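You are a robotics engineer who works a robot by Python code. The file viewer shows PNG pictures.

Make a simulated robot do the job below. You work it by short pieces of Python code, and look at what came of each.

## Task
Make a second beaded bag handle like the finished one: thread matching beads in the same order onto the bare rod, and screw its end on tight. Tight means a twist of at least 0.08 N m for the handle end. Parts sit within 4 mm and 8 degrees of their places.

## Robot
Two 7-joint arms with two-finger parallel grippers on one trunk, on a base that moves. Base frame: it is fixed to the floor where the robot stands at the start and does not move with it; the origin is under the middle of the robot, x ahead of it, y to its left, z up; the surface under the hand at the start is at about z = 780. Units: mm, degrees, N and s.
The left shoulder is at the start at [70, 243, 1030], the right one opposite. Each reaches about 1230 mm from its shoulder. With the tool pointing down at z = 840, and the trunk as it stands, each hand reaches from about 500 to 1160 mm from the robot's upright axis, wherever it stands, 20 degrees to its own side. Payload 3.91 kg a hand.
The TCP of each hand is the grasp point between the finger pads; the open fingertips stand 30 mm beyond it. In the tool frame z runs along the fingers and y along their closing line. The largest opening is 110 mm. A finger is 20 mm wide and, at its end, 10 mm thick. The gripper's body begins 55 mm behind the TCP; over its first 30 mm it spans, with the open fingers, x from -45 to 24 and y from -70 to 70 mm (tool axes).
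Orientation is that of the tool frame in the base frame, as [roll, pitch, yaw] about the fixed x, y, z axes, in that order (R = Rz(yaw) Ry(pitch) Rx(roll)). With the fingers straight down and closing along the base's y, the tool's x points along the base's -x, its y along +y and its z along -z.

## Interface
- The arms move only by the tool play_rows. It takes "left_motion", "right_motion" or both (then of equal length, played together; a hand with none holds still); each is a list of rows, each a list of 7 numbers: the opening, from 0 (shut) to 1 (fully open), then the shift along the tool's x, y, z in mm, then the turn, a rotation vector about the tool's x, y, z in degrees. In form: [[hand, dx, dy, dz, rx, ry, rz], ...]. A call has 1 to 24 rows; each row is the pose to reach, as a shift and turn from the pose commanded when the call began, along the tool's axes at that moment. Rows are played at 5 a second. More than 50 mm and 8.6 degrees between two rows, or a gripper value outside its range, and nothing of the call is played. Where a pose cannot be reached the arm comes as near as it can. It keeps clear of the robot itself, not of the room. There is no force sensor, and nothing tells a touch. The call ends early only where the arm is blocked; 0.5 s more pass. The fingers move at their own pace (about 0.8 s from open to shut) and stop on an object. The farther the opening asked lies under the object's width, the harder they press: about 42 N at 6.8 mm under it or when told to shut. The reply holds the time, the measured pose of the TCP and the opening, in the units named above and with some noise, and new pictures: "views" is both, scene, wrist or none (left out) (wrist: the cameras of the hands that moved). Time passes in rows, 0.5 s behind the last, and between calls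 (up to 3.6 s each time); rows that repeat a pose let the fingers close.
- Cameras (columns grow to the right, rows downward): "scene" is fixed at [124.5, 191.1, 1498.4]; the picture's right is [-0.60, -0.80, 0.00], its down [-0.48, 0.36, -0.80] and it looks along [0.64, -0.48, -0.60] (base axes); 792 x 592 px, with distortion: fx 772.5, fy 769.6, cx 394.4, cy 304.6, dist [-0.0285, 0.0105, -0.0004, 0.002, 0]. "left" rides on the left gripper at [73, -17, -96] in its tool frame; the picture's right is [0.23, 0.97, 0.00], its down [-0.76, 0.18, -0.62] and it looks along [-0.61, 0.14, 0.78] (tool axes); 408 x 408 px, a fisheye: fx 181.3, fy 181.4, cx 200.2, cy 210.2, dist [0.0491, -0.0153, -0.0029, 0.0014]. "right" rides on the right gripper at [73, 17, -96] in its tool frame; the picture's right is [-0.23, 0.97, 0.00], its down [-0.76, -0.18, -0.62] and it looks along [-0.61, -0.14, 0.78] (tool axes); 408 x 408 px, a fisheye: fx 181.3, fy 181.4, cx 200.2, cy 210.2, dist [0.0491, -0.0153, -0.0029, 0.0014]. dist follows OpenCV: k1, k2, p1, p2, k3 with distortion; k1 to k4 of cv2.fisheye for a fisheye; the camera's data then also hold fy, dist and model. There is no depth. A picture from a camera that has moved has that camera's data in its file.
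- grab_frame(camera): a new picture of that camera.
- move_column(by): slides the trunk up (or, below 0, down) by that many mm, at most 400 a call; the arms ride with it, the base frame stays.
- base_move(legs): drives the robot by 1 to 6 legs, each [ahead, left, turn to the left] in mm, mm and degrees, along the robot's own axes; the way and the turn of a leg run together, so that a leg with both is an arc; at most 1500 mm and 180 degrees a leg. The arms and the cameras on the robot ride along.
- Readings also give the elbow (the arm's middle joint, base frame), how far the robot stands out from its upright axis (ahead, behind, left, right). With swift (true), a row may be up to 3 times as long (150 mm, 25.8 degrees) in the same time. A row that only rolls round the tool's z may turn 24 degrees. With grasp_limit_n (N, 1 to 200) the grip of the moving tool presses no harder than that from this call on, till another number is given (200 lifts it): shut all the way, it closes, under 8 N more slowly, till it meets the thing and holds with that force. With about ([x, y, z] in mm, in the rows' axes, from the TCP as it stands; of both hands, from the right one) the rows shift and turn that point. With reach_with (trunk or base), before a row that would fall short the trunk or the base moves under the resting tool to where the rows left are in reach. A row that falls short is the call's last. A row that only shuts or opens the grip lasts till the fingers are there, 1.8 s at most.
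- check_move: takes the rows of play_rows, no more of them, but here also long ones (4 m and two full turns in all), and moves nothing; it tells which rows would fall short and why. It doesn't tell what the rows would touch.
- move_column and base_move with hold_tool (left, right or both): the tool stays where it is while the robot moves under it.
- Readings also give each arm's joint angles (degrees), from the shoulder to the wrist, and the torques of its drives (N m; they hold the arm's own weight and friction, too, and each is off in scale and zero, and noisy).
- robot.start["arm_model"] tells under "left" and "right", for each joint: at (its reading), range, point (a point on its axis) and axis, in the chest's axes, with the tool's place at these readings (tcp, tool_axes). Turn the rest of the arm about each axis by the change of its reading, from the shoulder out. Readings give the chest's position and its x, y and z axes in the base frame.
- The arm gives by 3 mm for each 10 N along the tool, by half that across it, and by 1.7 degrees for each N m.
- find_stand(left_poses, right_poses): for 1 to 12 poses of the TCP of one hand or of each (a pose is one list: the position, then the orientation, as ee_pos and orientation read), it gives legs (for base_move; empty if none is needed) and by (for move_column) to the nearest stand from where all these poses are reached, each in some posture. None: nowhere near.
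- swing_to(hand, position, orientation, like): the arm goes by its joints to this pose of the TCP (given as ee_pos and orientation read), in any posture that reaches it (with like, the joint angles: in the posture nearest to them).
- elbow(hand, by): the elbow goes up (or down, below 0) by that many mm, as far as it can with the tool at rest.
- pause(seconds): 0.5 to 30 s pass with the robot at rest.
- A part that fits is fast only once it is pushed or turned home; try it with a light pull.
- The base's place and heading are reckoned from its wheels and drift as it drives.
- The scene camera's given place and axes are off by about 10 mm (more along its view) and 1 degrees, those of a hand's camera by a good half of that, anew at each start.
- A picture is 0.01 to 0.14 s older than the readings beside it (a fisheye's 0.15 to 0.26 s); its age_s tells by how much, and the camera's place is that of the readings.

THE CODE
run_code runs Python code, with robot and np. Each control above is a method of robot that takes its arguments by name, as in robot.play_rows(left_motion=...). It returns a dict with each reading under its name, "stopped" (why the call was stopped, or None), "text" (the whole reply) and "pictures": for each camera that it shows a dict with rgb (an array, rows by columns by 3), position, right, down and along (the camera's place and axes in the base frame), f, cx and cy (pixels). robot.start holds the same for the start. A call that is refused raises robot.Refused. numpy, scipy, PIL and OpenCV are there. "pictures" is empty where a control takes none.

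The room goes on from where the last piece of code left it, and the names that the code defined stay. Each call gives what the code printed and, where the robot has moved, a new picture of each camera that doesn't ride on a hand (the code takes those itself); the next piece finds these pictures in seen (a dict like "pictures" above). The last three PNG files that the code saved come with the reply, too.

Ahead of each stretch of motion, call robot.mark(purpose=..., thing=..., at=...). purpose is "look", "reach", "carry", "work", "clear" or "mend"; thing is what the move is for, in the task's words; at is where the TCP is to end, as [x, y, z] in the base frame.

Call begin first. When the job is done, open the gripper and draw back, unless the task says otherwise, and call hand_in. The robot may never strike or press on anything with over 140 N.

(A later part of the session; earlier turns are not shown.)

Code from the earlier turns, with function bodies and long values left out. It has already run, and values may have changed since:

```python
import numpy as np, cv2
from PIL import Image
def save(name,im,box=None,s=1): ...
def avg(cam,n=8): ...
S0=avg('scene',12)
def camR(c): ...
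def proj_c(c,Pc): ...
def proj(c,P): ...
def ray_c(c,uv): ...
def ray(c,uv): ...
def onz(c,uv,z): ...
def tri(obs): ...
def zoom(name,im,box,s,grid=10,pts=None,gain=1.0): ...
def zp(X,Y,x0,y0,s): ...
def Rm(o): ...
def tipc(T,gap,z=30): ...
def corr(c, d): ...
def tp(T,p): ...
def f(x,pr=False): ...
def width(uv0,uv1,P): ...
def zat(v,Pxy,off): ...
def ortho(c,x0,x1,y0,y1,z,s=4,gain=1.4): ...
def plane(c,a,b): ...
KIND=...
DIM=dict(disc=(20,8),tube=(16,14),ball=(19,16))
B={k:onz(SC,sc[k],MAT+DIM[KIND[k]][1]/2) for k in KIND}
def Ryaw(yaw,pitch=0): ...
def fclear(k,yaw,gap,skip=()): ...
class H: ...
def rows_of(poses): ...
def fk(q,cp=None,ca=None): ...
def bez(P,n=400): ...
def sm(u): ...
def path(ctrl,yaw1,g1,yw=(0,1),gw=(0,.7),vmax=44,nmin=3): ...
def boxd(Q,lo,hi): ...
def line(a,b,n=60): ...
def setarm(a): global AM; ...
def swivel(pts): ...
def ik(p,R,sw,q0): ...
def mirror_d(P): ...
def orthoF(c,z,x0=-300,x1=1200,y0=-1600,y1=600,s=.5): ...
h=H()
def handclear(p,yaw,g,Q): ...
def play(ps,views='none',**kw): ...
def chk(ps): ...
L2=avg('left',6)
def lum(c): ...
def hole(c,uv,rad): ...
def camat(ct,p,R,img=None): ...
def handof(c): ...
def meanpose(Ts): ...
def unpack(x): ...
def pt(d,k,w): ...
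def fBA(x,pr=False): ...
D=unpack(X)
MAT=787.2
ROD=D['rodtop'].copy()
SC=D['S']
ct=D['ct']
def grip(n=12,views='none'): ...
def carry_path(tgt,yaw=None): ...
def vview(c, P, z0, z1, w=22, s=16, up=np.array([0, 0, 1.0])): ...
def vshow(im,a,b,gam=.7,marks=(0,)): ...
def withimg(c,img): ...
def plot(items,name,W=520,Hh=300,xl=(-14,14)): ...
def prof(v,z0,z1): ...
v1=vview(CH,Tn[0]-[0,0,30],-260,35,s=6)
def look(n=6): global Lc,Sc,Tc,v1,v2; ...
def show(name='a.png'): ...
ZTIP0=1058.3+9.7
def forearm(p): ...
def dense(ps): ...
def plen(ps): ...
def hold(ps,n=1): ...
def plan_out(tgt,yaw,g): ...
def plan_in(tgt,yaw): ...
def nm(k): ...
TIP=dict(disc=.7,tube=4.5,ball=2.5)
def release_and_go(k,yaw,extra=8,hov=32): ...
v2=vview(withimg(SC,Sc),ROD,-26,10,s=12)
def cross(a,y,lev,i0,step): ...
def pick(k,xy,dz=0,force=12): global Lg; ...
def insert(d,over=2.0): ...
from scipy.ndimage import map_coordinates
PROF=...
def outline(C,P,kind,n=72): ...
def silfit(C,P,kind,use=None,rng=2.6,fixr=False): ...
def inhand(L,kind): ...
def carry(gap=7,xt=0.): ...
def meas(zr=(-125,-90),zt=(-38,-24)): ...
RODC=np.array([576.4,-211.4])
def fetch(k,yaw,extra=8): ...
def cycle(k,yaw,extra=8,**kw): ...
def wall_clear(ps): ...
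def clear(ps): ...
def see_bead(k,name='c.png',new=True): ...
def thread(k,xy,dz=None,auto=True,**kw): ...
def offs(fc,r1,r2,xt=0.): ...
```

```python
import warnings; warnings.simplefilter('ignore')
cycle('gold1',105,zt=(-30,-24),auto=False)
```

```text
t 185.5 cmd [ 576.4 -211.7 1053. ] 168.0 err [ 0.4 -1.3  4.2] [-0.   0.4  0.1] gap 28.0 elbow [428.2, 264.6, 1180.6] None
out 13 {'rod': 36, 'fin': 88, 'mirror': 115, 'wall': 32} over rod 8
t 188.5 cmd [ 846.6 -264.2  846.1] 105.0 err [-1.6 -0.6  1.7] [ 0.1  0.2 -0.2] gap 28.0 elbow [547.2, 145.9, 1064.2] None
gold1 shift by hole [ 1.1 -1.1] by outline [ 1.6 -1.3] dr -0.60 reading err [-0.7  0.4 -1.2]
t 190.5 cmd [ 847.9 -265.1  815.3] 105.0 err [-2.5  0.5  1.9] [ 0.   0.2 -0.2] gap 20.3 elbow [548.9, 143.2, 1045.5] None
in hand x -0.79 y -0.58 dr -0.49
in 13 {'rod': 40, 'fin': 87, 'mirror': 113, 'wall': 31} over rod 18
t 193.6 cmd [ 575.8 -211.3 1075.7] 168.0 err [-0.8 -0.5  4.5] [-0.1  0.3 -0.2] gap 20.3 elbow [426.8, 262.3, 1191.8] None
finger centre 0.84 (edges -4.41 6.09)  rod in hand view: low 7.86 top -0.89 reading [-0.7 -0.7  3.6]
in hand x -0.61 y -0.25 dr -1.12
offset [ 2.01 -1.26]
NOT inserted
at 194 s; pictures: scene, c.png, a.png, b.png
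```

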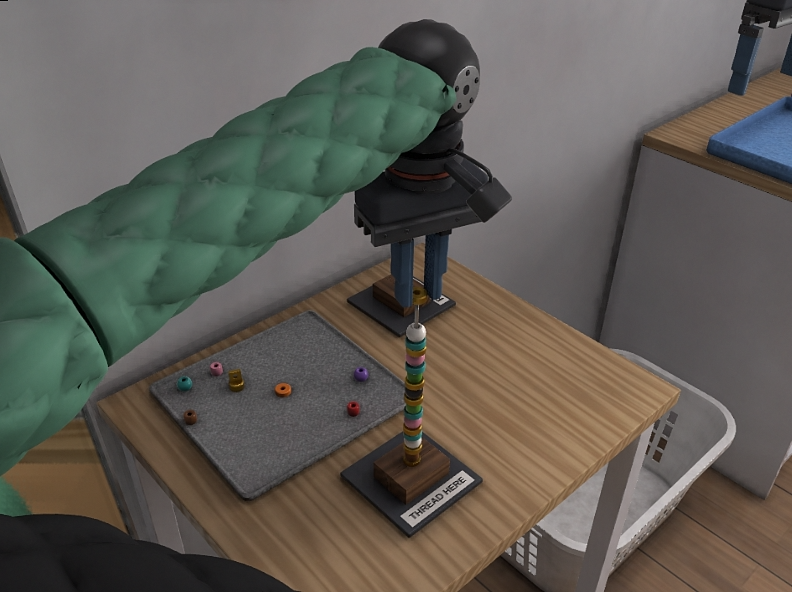

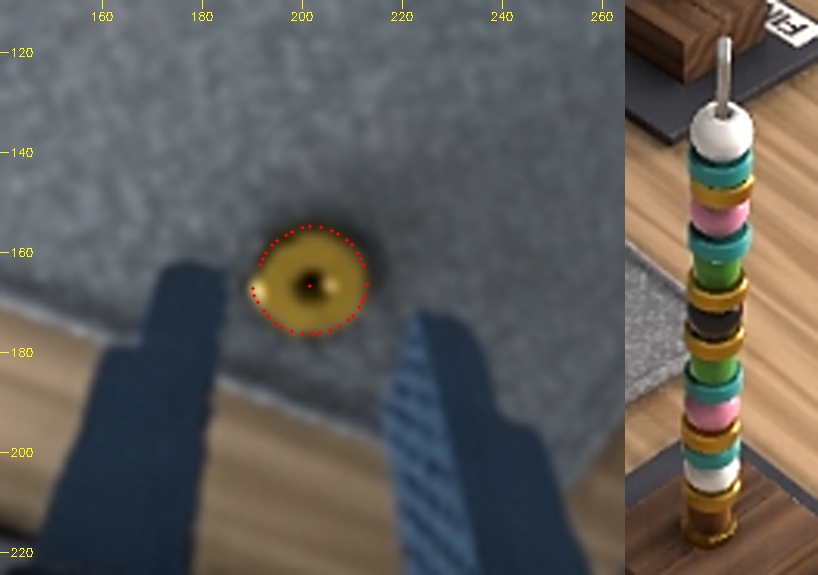

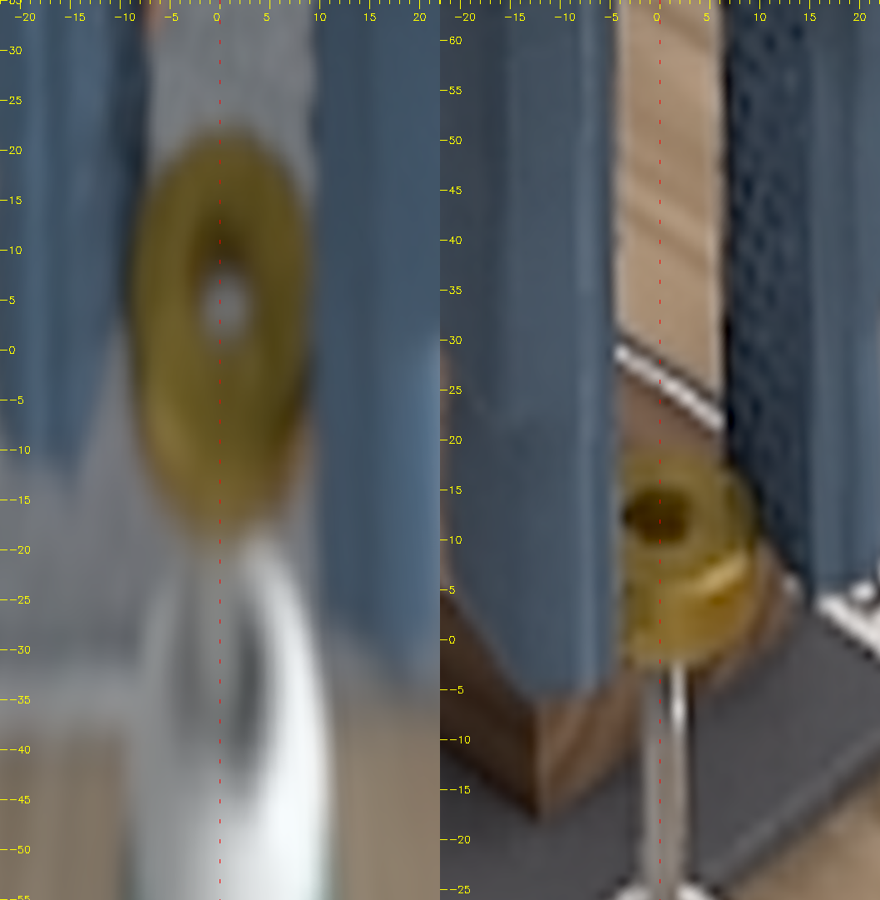

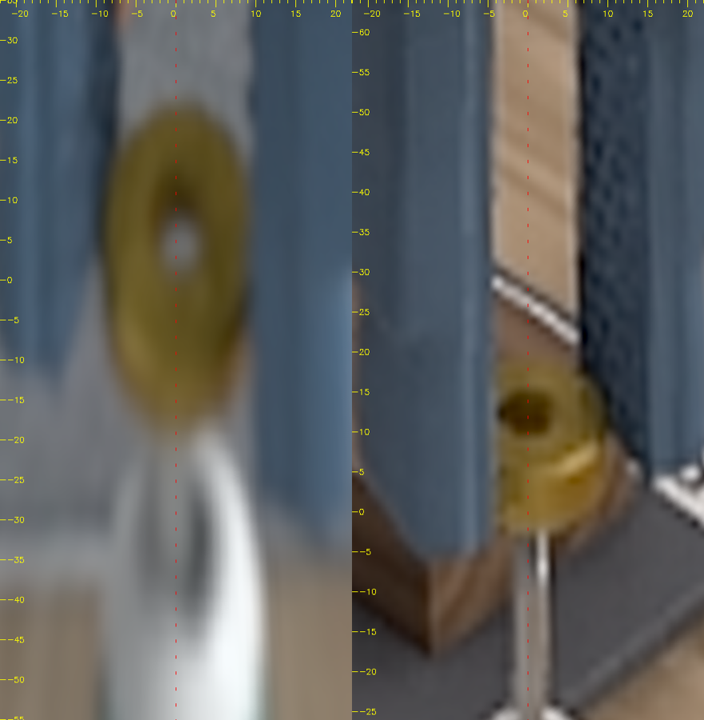

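```python
insert((.8,-.45),over=1.5)
```

```text
t 195.2 cmd [ 575.  -210.8 1059.2] 168.0 err [-1.4 -0.1  4.3] [ 0.   0.3 -0.2] gap 20.3 elbow [426.3, 261.9, 1190.2] None
reading [-0.7 -0.4  3.5]
at 195 s; pictures: scene, a.png
```

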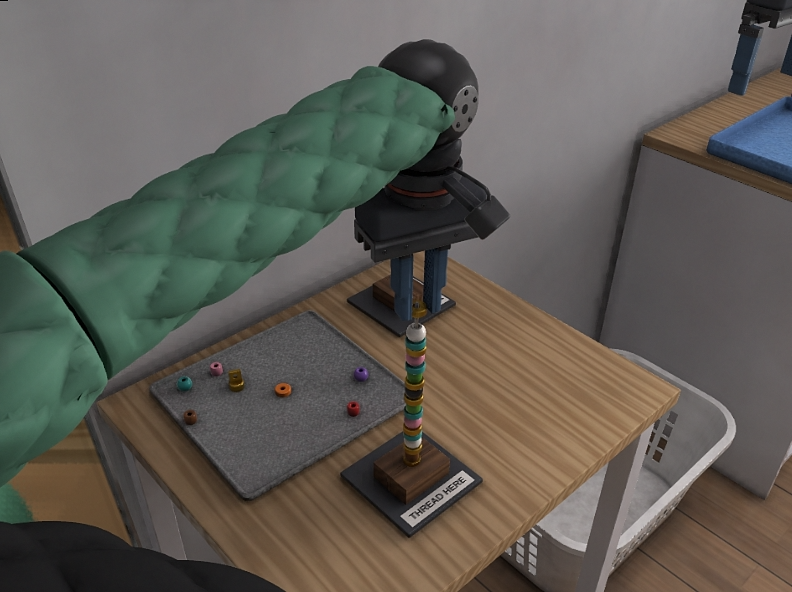

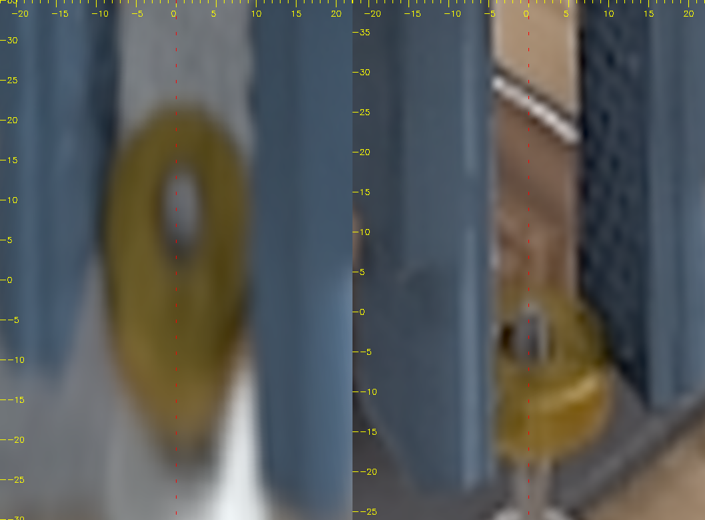

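```python
CL2=camat(ct,*D['T']['L2'],L2); CS0=withimg(SC,S0)
def linep(c,P0,dirn,along,z,n=40,L=30):
    t=np.arange(-14,14.01,.1); o=0
    for s_ in np.linspace(-L,L,n):
        P=np.r_[P0,z]+np.outer(t,np.r_[dirn,0])+s_*np.r_[along,0]; uv=proj(c,P); o=o+np.stack([map_coordinates(c['rgbf'][...,i],[uv[:,1],uv[:,0]],order=1) for i in range(3)],1)
    return t,o/n
al=np.array([.055,-.9985]); dn=np.array([.9985,.055]); it=[]
for z in (MAT+2,MAT+5,MAT+8):
    it+=[('front scene z+%d'%(z-MAT),*linep(CS0,[668,-110],dn,al,z))]
for z in (MAT+2,MAT+5,MAT+8):
    it+=[('front hand z+%d'%(z-MAT),*linep(CL2,[668,-110],dn,al,z))]
plot(it,'a.png')
v=[v for v in h.views if abs(v[0][0]-830.9)<.5 and abs(v[1]-152)<1][0]; Cv=camat(ct,*v[3],v[4])
v_=[v for v in h.views if abs(v[0][0]-793.4)<.5][0]; Cw=camat(ct,*v_[3],v_[4])
Image.fromarray(np.hstack([ortho(c,780,865,-140,-20,MAT+4,s=6,gain=1.5) for c in (CL2,Cv)])).save('b.png')
vg=[v for v in h.views if abs(v[0][0]-838.5)<.5][0]; Cg=camat(ct,*vg[3],vg[4])
Image.fromarray(np.hstack([ortho(c,810,860,-145,-95,MAT+30,s=8,gain=1.6) for c in (CL2,Cg,CS0)])).save('c.png')
```

```text
at 195 s; pictures: a.png, b.png, c.png
```

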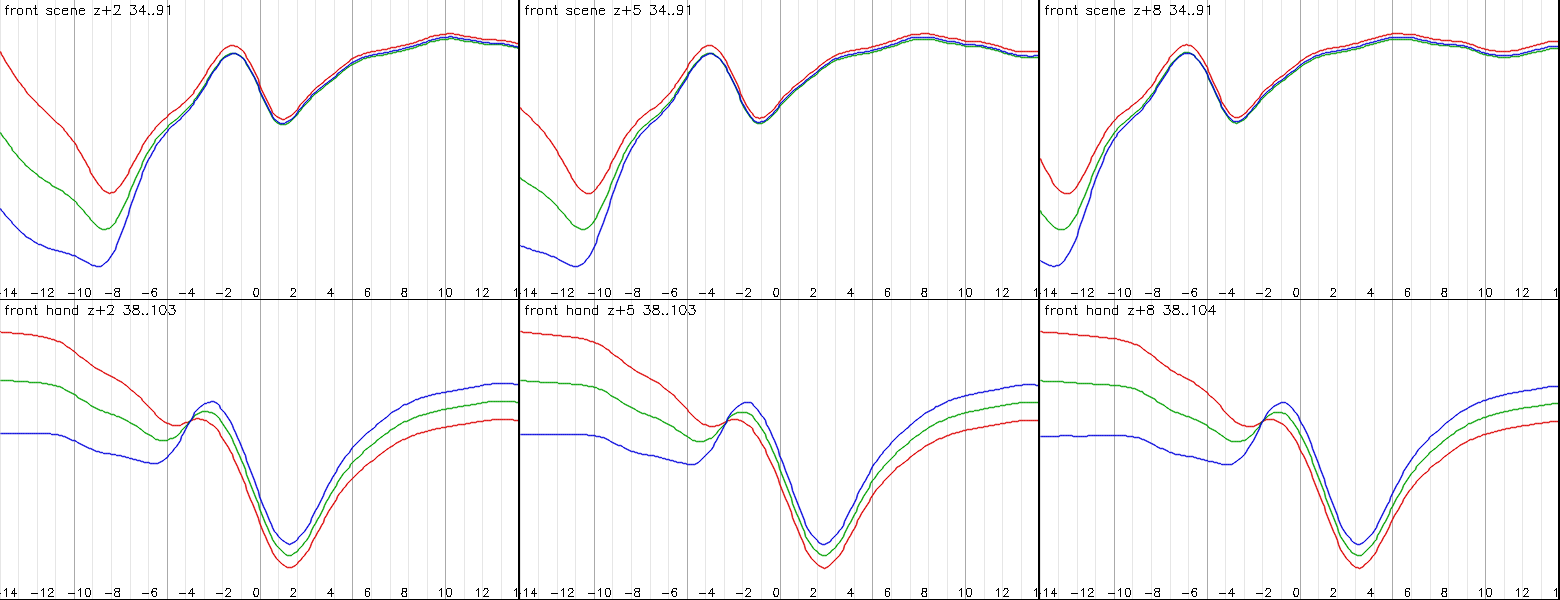

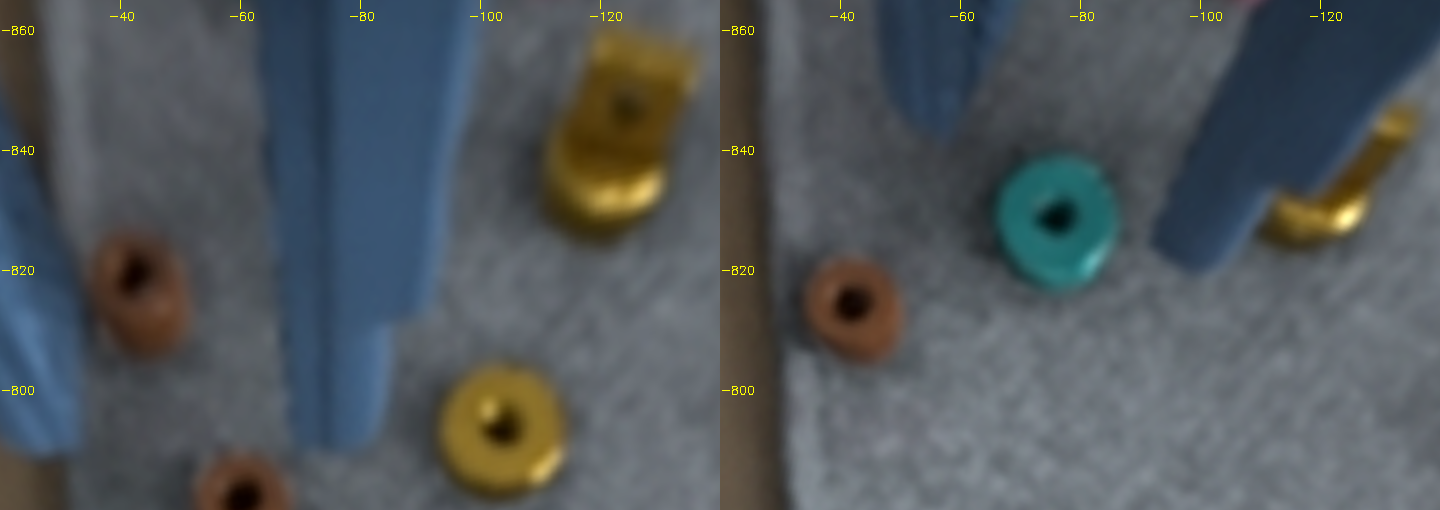

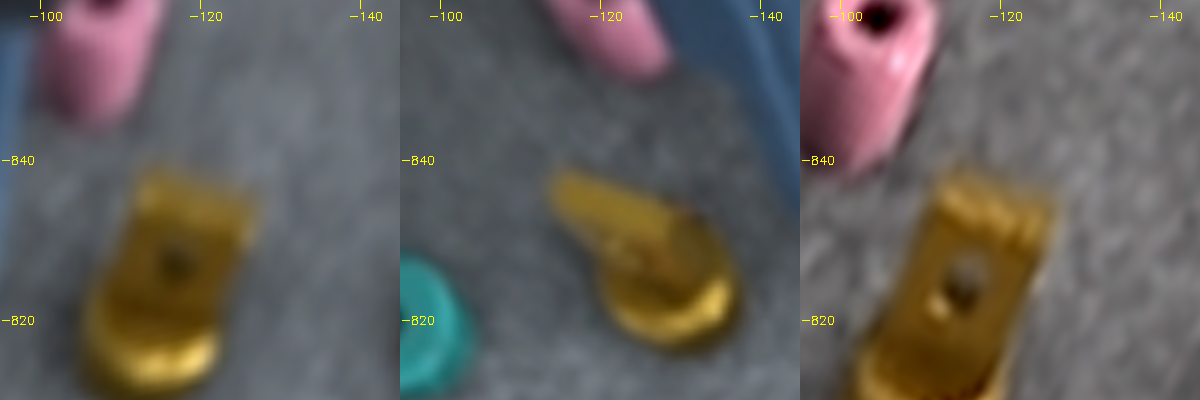

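```python
xy=fetch('brown1',180,extra=7); assert h.dis<1.6
thread('brown1',xy,dz=float(np.clip(.7-.5*h.zerr,.5,1.8)),zt=(-30,-24),auto=False)
```

```text
t 195.8 cmd [ 575.  -210.8 1059.2] 168.0 err [-1.3 -0.3  4.2] [ 0.2 -0.  -0.2] gap 29.5 elbow [423.4, 266.2, 1185.7] None
out 13 {'rod': 27, 'fin': 237, 'mirror': 37, 'wall': 69} over rod 12
t 199.3 cmd [815.  -42.6 846.1] 180.0 err [-0.2  0.4  2.8] [ 0.1  0.3 -0.2] gap 23.2 elbow [431.9, 291.1, 1074.9] None
brown1 shift by hole [-0.8 -1.4] by outline [-0.6 -1. ] dr -0.89 reading err [ 0.8  2.1 -0.4]
t 201.2 cmd [814.2 -43.8 819.4] 180.0 err [-1.7 -0.   2.4] [ 0.3  0.1 -0.2] gap 15.2 elbow [432.8, 284.9, 1062.3] None
in hand x -0.37 y -0.32 dr -1.38
in 14 {'rod': 33, 'fin': 237, 'mirror': 37, 'wall': 70} over rod 17
t 205.2 cmd [ 576.1 -211.3 1079.5] 168.0 err [ 0.3 -0.9  3.7] [-0.2  0.3 -0.4] gap 15.2 elbow [423.4, 263.8, 1197.5] None
finger centre -0.07 (edges -2.93 2.80)  rod in hand view: low -4.21 top 2.08 reading [ 0.  -0.6  3.3]
in hand x 0.95 y -0.96 dr -0.22
offset [-0.39  1.69]
NOT inserted
at 205 s; pictures: scene, c.png, a.png, b.png
```

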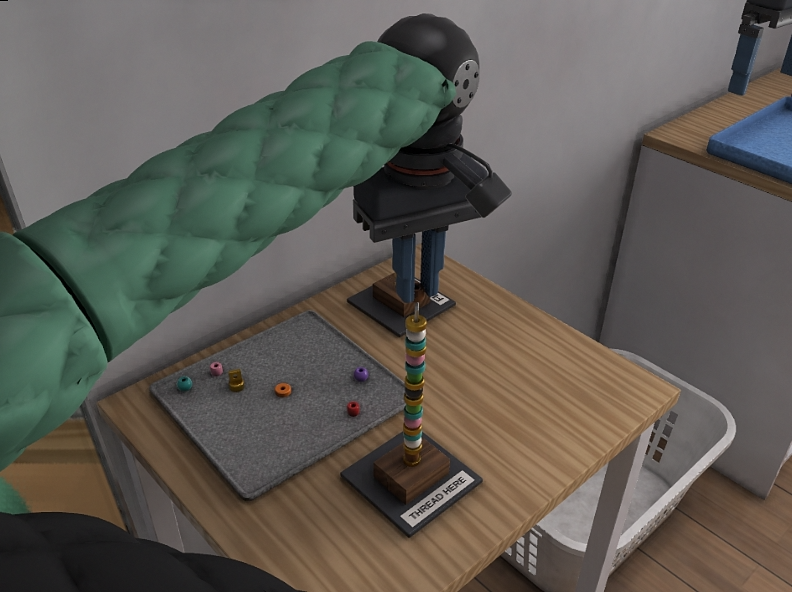

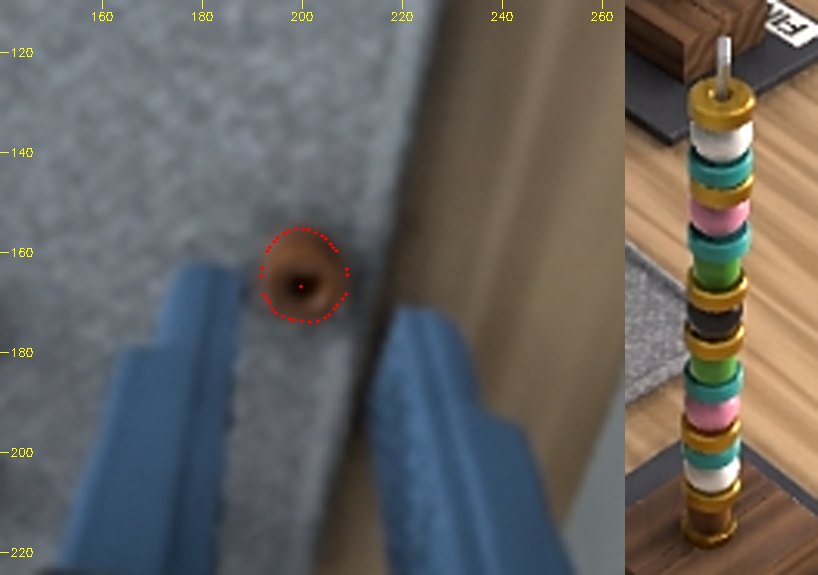

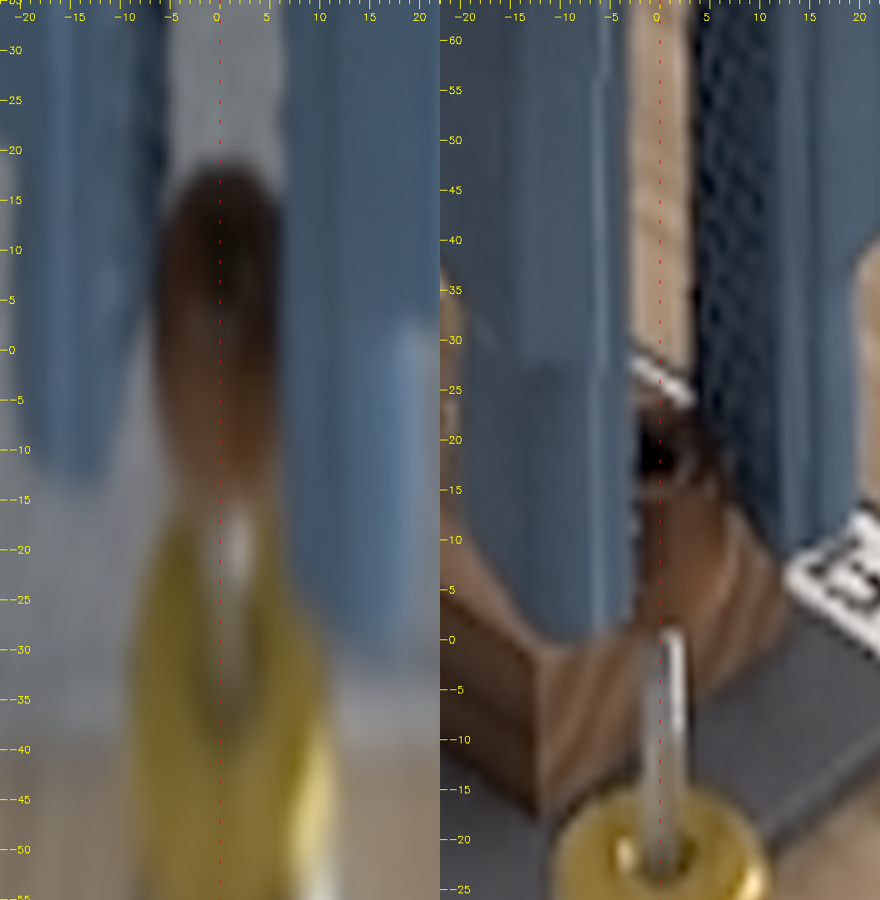

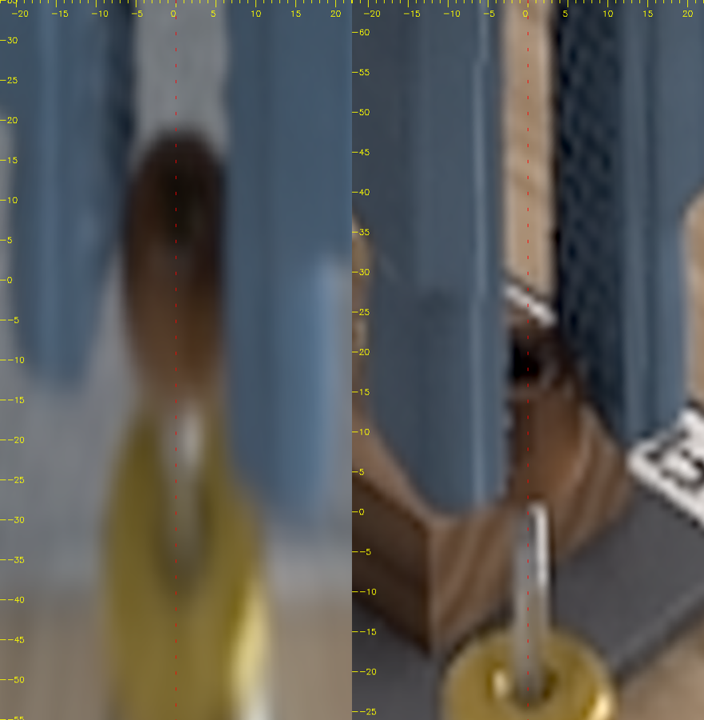

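```python
insert((.85,.45),over=1.0)
```

```text
t 207.1 cmd [ 575.3 -211.8 1057.5] 168.0 err [-1.1 -1.5  2.8] [-0.2  0.3 -0.4] gap 15.2 elbow [426.8, 262.8, 1186.7] None
reading [-0.7 -0.4  2.6]
at 207 s; pictures: scene, a.png
```

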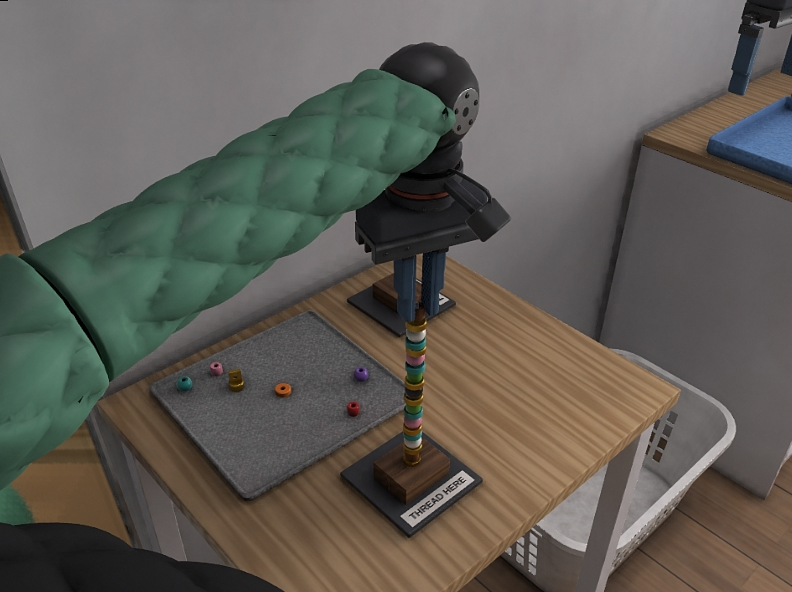

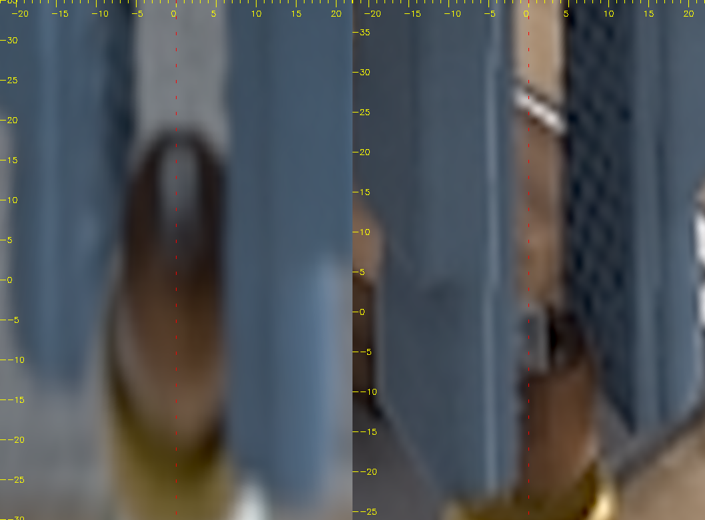

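```python
robot.mark(purpose='clear',thing='brown tube bead',at=h.p.tolist())
play([(h.p,h.yaw,27/110)]); h.done.append(h.held); h.held=None
B['end']=np.array([834.6,-120.0,MAT+5])
tgt=np.r_[B['end'][:2],MAT+30+48]+h.off
ps,c=plan_out(tgt,250,18/110); assert min(c.values())>12; t=chk(ps); assert t.startswith('every'),t
robot.mark(purpose='reach',thing='handle end',at=[*B['end'][:2],MAT+43])
play(hold(ps,2))
Lc=avg('left',8); Sc=avg('scene',8); Tc=meanpose([(np.array(h.r['left_ee_pos']),Rm(h.r['left_orientation'])),handof(Lc)])
print((Tc[0]-h.p+h.off).round(1),h.r['left_joint angles'])
C=camat(ct,h.p-h.off,Tc[1],Lc)
Image.fromarray(np.hstack([ortho(C,815,855,-140,-100,z,s=12,gain=1.6) for z in (MAT+10.5,MAT+30)])).save('a.png')
zoom('b.png',Lc['rgb'],(160,125,245,215),9,gain=1.6)
Snew=Sc
a=zoom(None,Sc['rgb'],(392,292,440,472),6,grid=0,gain=1.5); b=zoom(None,S0['rgb'],(378,120,426,300),6,grid=0,gain=1.5)
Image.fromarray(np.hstack([a,b])).save('c.png')
```

```text
t 207.7 cmd [ 575.3 -211.8 1057.5] 168.0 err [-1.3 -0.1  2. ] [-0.   0.1  0. ] gap 27.2 elbow [425.8, 265.7, 1185.9] None
out 14 {'rod': 27, 'fin': 166, 'mirror': 67, 'wall': 24} over rod 8
t 211.0 cmd [ 835.7 -118.7  862.1] 250.0 err [-1.8  0.3  2.6] [-0.4  0.1 -0.2] gap 17.9 elbow [477.7, 237.7, 1109.7] None
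[-1.1  1.8 -0.4] [101.8, 44.1, -103.4, 95.2, 98.0, -84.2, 119.9]
at 211 s; pictures: scene, a.png, b.png, c.png
```

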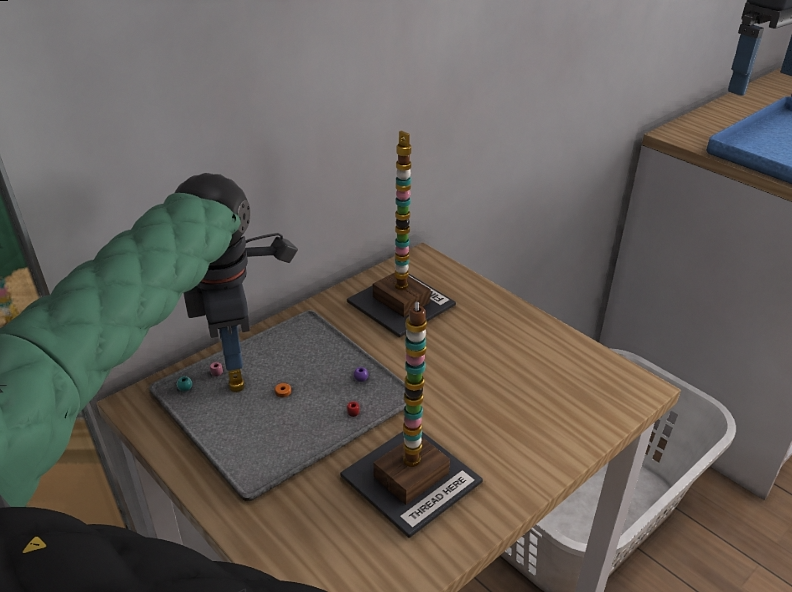

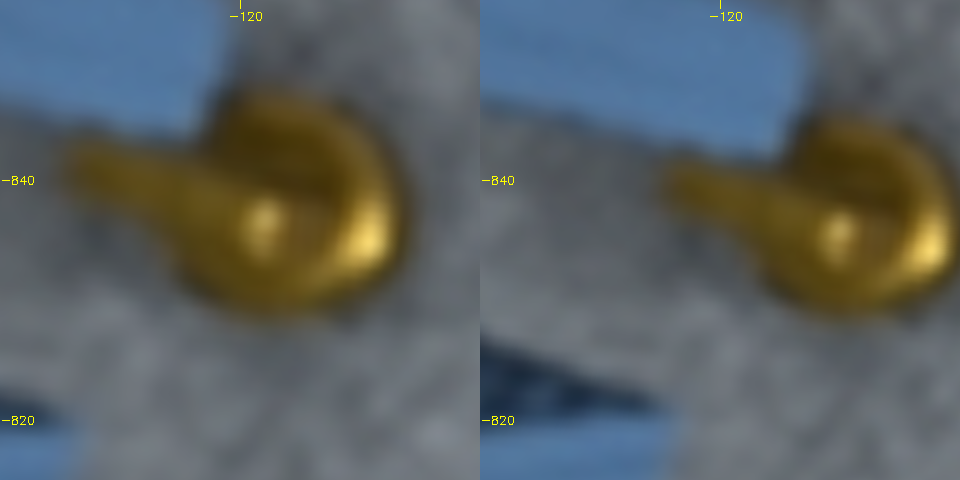

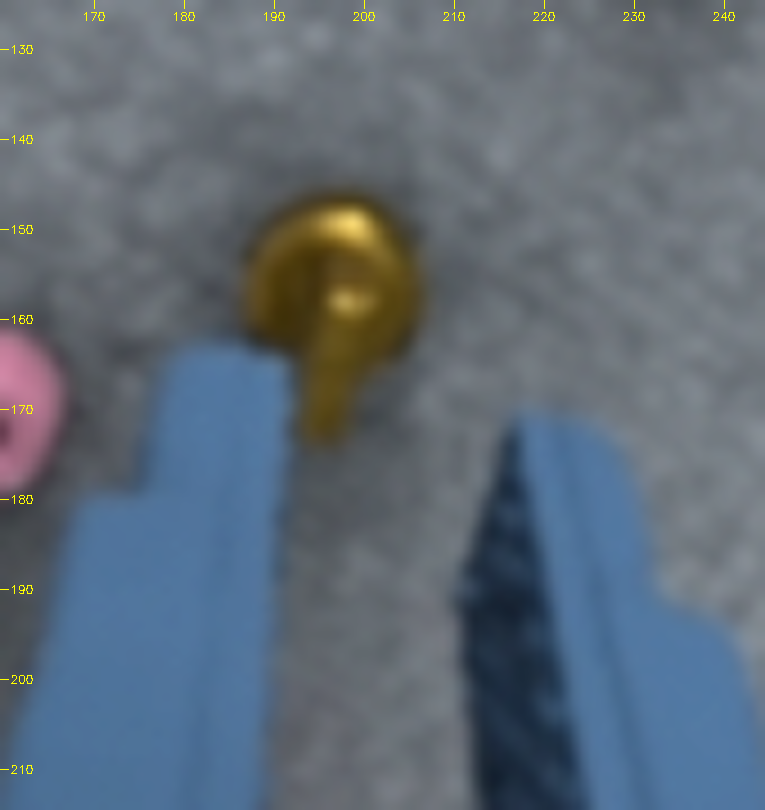

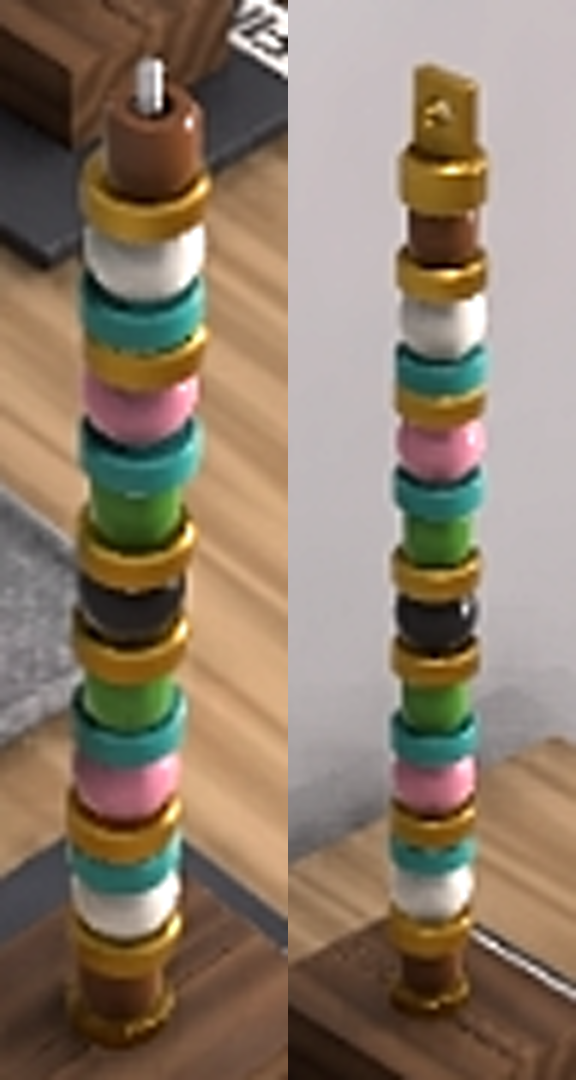

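```python
PROF['cap']=[(9.3,-5.2),(10,-4.4),(10,4.4),(9.3,5.2)]
P2,dr,E=silfit(C,np.array([837.8,-122,MAT+5.2]),'cap',use=lambda N:(N[:,1]<.35))
print(P2,dr)
ya=250; ex=Ryaw(ya)[:,0]; ey=Ryaw(ya)[:,1]
tab=[np.r_[P2[:2],MAT+z]+a*ex+b*ey for z in(10.5,30) for a in(-7.5,7.5) for b in(-2,2)]
zoom('b.png',Lc['rgb'],(175,135,225,185),16,gain=1.6,pts=list(outline(C,P2,'cap')[0][::2])+list(proj(C,np.array(tab))))
Cs=withimg(SC,S0); Pb=B['end']
tab=[np.r_[Pb[:2],MAT+z]+a*ex+b*ey for z in(10.5,30) for a in(-7.5,7.5) for b in(-2,2)]
zoom('a.png',S0['rgb'],(220,360,255,395),20,gain=1.6,pts=list(outline(Cs,Pb,'cap')[0][::2])+list(proj(Cs,np.array(tab))))
```

```text
[ 838.03326588 -121.47321723  792.4       ] -1.148029075281944
at 211 s; pictures: b.png, a.png
```

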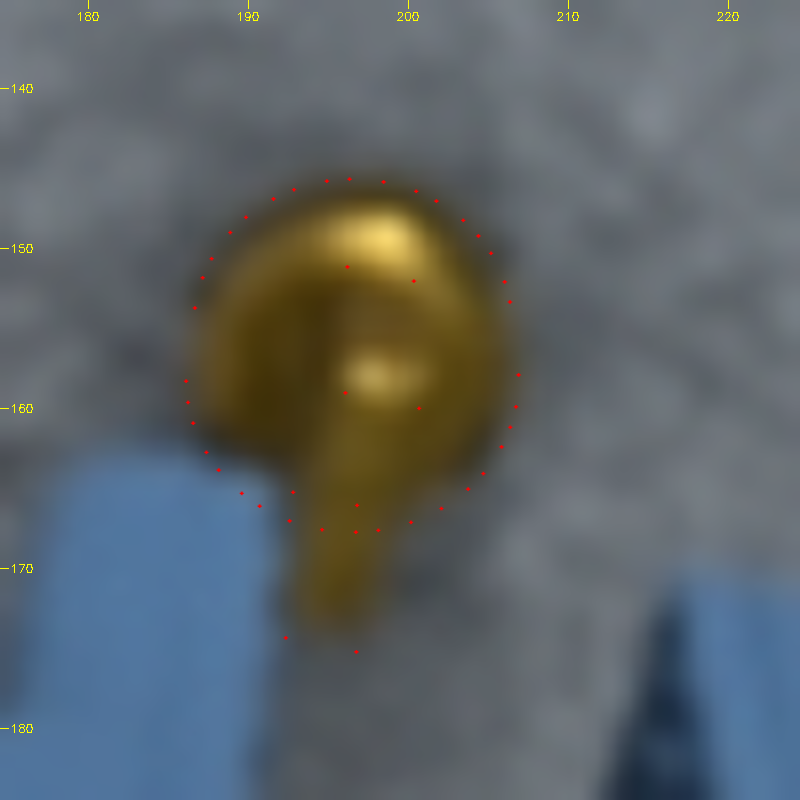

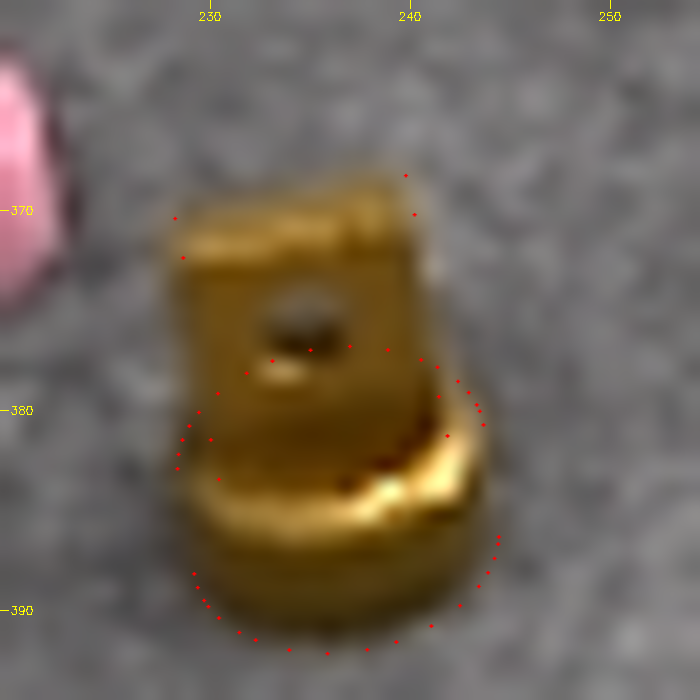

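```python
KIND['end']='cap'; DIM['cap']=(4,10.5); TIP['cap']=12.8
tgt=np.r_[np.array([837.7,-121.7])+h.off[:2],MAT+30+TIP['cap']+h.off[2]+.2]
ps=path([tgt+[0,0,(h.p[2]-tgt[2])*.7],tgt],250.5,h.g,vmax=16)
r=play(hold(ps)+[(tgt,250.5,0.)],grasp_limit_n=12); h.held='end'
Lg=avg('left',6); Sg=avg('scene',4); print((handof(Lg)[0]-h.p).round(1))
assert 1<r['left_finger_gap']<6
tgt=np.r_[RODC,ZTIP0+TIP['cap']+30]
ps,c=plan_in(tgt,250.5); assert min(c.values())>12; t=chk(ps); assert t.startswith('every'),t
robot.mark(purpose='carry',thing='handle end onto the rod',at=[*RODC,ZTIP0+TIP['cap']])
play(hold(ps,3)); print(h.r['left_joint angles'],h.r['left_joint torques'])
def look(n=6):
    global Lc,Sc,v1,v2,Tc
    Lc=avg('left',n); Sc=avg('scene',n); Tc=meanpose([(np.array(h.r['left_ee_pos']),Rm(h.r['left_orientation'])),handof(Lc)])
    h.views.append((h.p.copy(),h.yaw,h.g,Tc,Lc,Sc))
    v1=vview(camat(ct,np.zeros(3),h.R,Lc),np.array([0,0,-30.]),-95,15,s=10); v2=vview(withimg(SC,Sc),ROD,-35,75,s=10)
def show(name='a.png'): Image.fromarray(np.hstack([vshow(*v1[:3]),vshow(*v2[:3])])).save(name)
look(8); show(); print((Tc[0]-h.p).round(1),v1[3:])
a=zoom(None,Lg['rgb'],(175,140,230,205),10,gain=1.6); b=zoom(None,Lc['rgb'],(175,140,230,205),10,gain=1.6)
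Image.fromarray(np.hstack([a,b])).save('b.png')
```

```text
t 213.4 cmd [ 838.8 -120.4  827.1] 250.5 err [-0.8 -0.2  1.6] [-0.3 -0.3 -0. ] gap 4.0 elbow [484.7, 235.1, 1094.4] None
[-2.6  0.   3.3]
in 14 {'rod': 52, 'fin': 160, 'mirror': 65, 'wall': 22} over rod 17
t 216.9 cmd [ 576.4 -211.4 1110.8] 250.5 err [-0.7  0.4  1.9] [-0.3  0.  -0.1] gap 4.3 elbow [408.4, 260.0, 1236.6] None
[121.6, 47.2, -92.9, 121.1, 118.8, -96.2, 145.4] [31.53, -10.18, 20.28, -11.66, 0.26, 0.15, 0.03]
[-0.4  0.3  2.1] (array([ 0.99603783, -0.08893049,  0.        ]), array([-0.08893049, -0.99603783,  0.        ]))
at 217 s; pictures: scene, a.png, b.png
```

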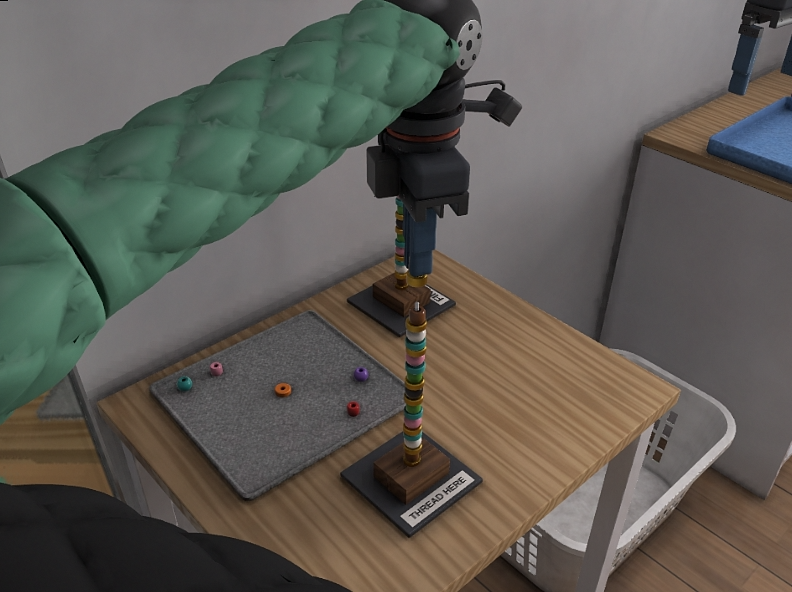

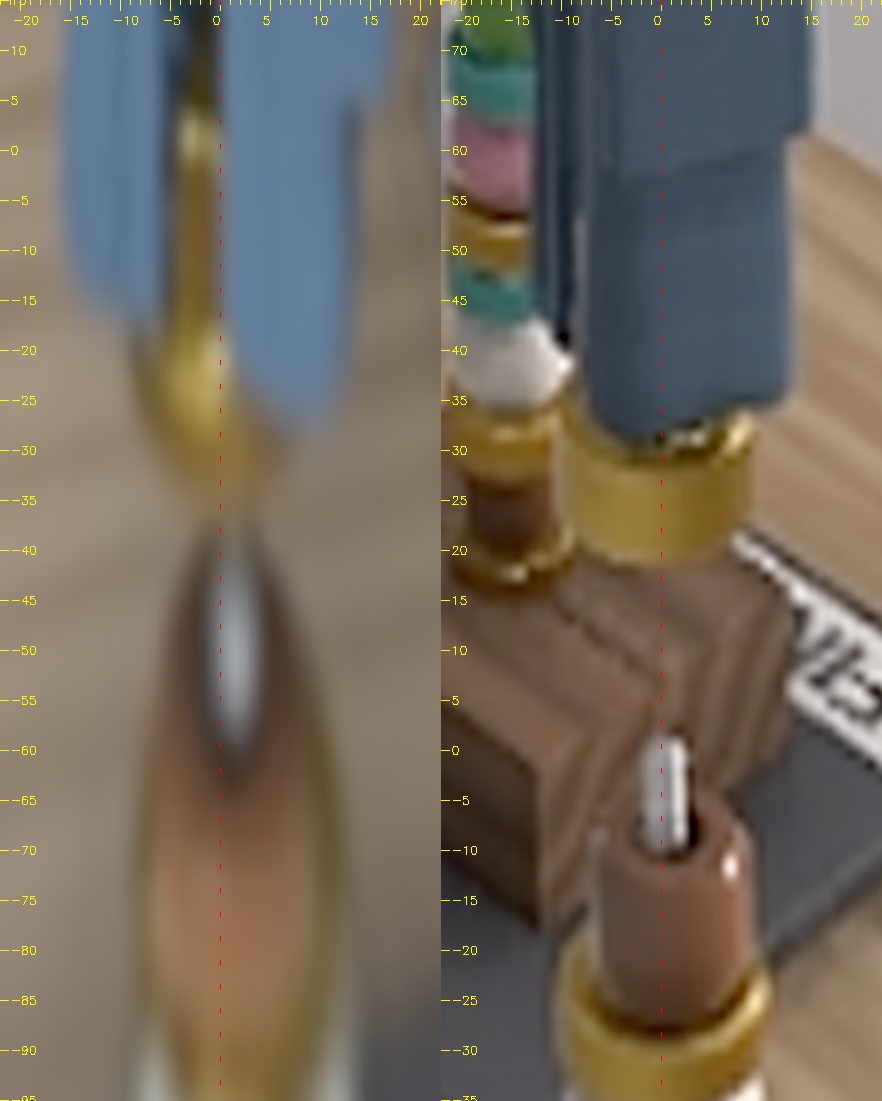

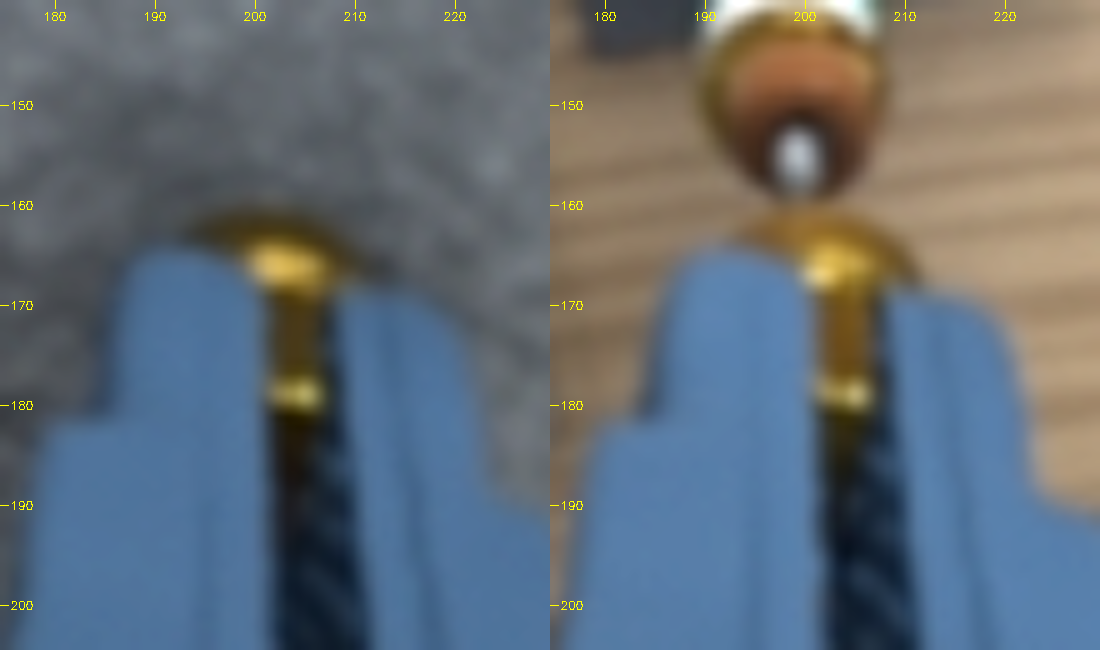

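```python
tgt=h.p+[1.3,-1.9,-19.5]
r=play(hold(path([tgt+[0,0,12],tgt],h.yaw,0.,vmax=8,nmin=4),2))
look(8); show(); print((Tc[0]-h.p).round(1),h.r['left_joint torques'])
vp=h.views[-2]; v1p=vview(camat(ct,np.zeros(3),h.R,vp[4]),np.array([0,0,-30.]),-95,15,s=10); v2p=vview(withimg(SC,vp[5]),ROD,-35,75,s=10)
plot([('before rod',v1p[1],prof(v1p,-55,-45)),('before stack',v1p[1],prof(v1p,-82,-72)),('before cap scene',v2p[1],prof(v2p,22,27)),('now stack',v1[1],prof(v1,-62,-52)),('now cap hand',v1[1],prof(v1,-31,-28)),('now cap scene',v2[1],prof(v2,3,8))],'b.png')
```

```text
t 218.6 cmd [ 577.7 -213.3 1091.3] 250.5 err [-0.4 -0.2  2.2] [-0.3  0.  -0.1] gap 4.3 elbow [413.1, 257.9, 1225.7] None
[-0.2  0.1  2.8] [32.48, -10.09, 19.92, -10.23, 0.2, 0.15, 0.16]
at 219 s; pictures: scene, a.png, b.png
```

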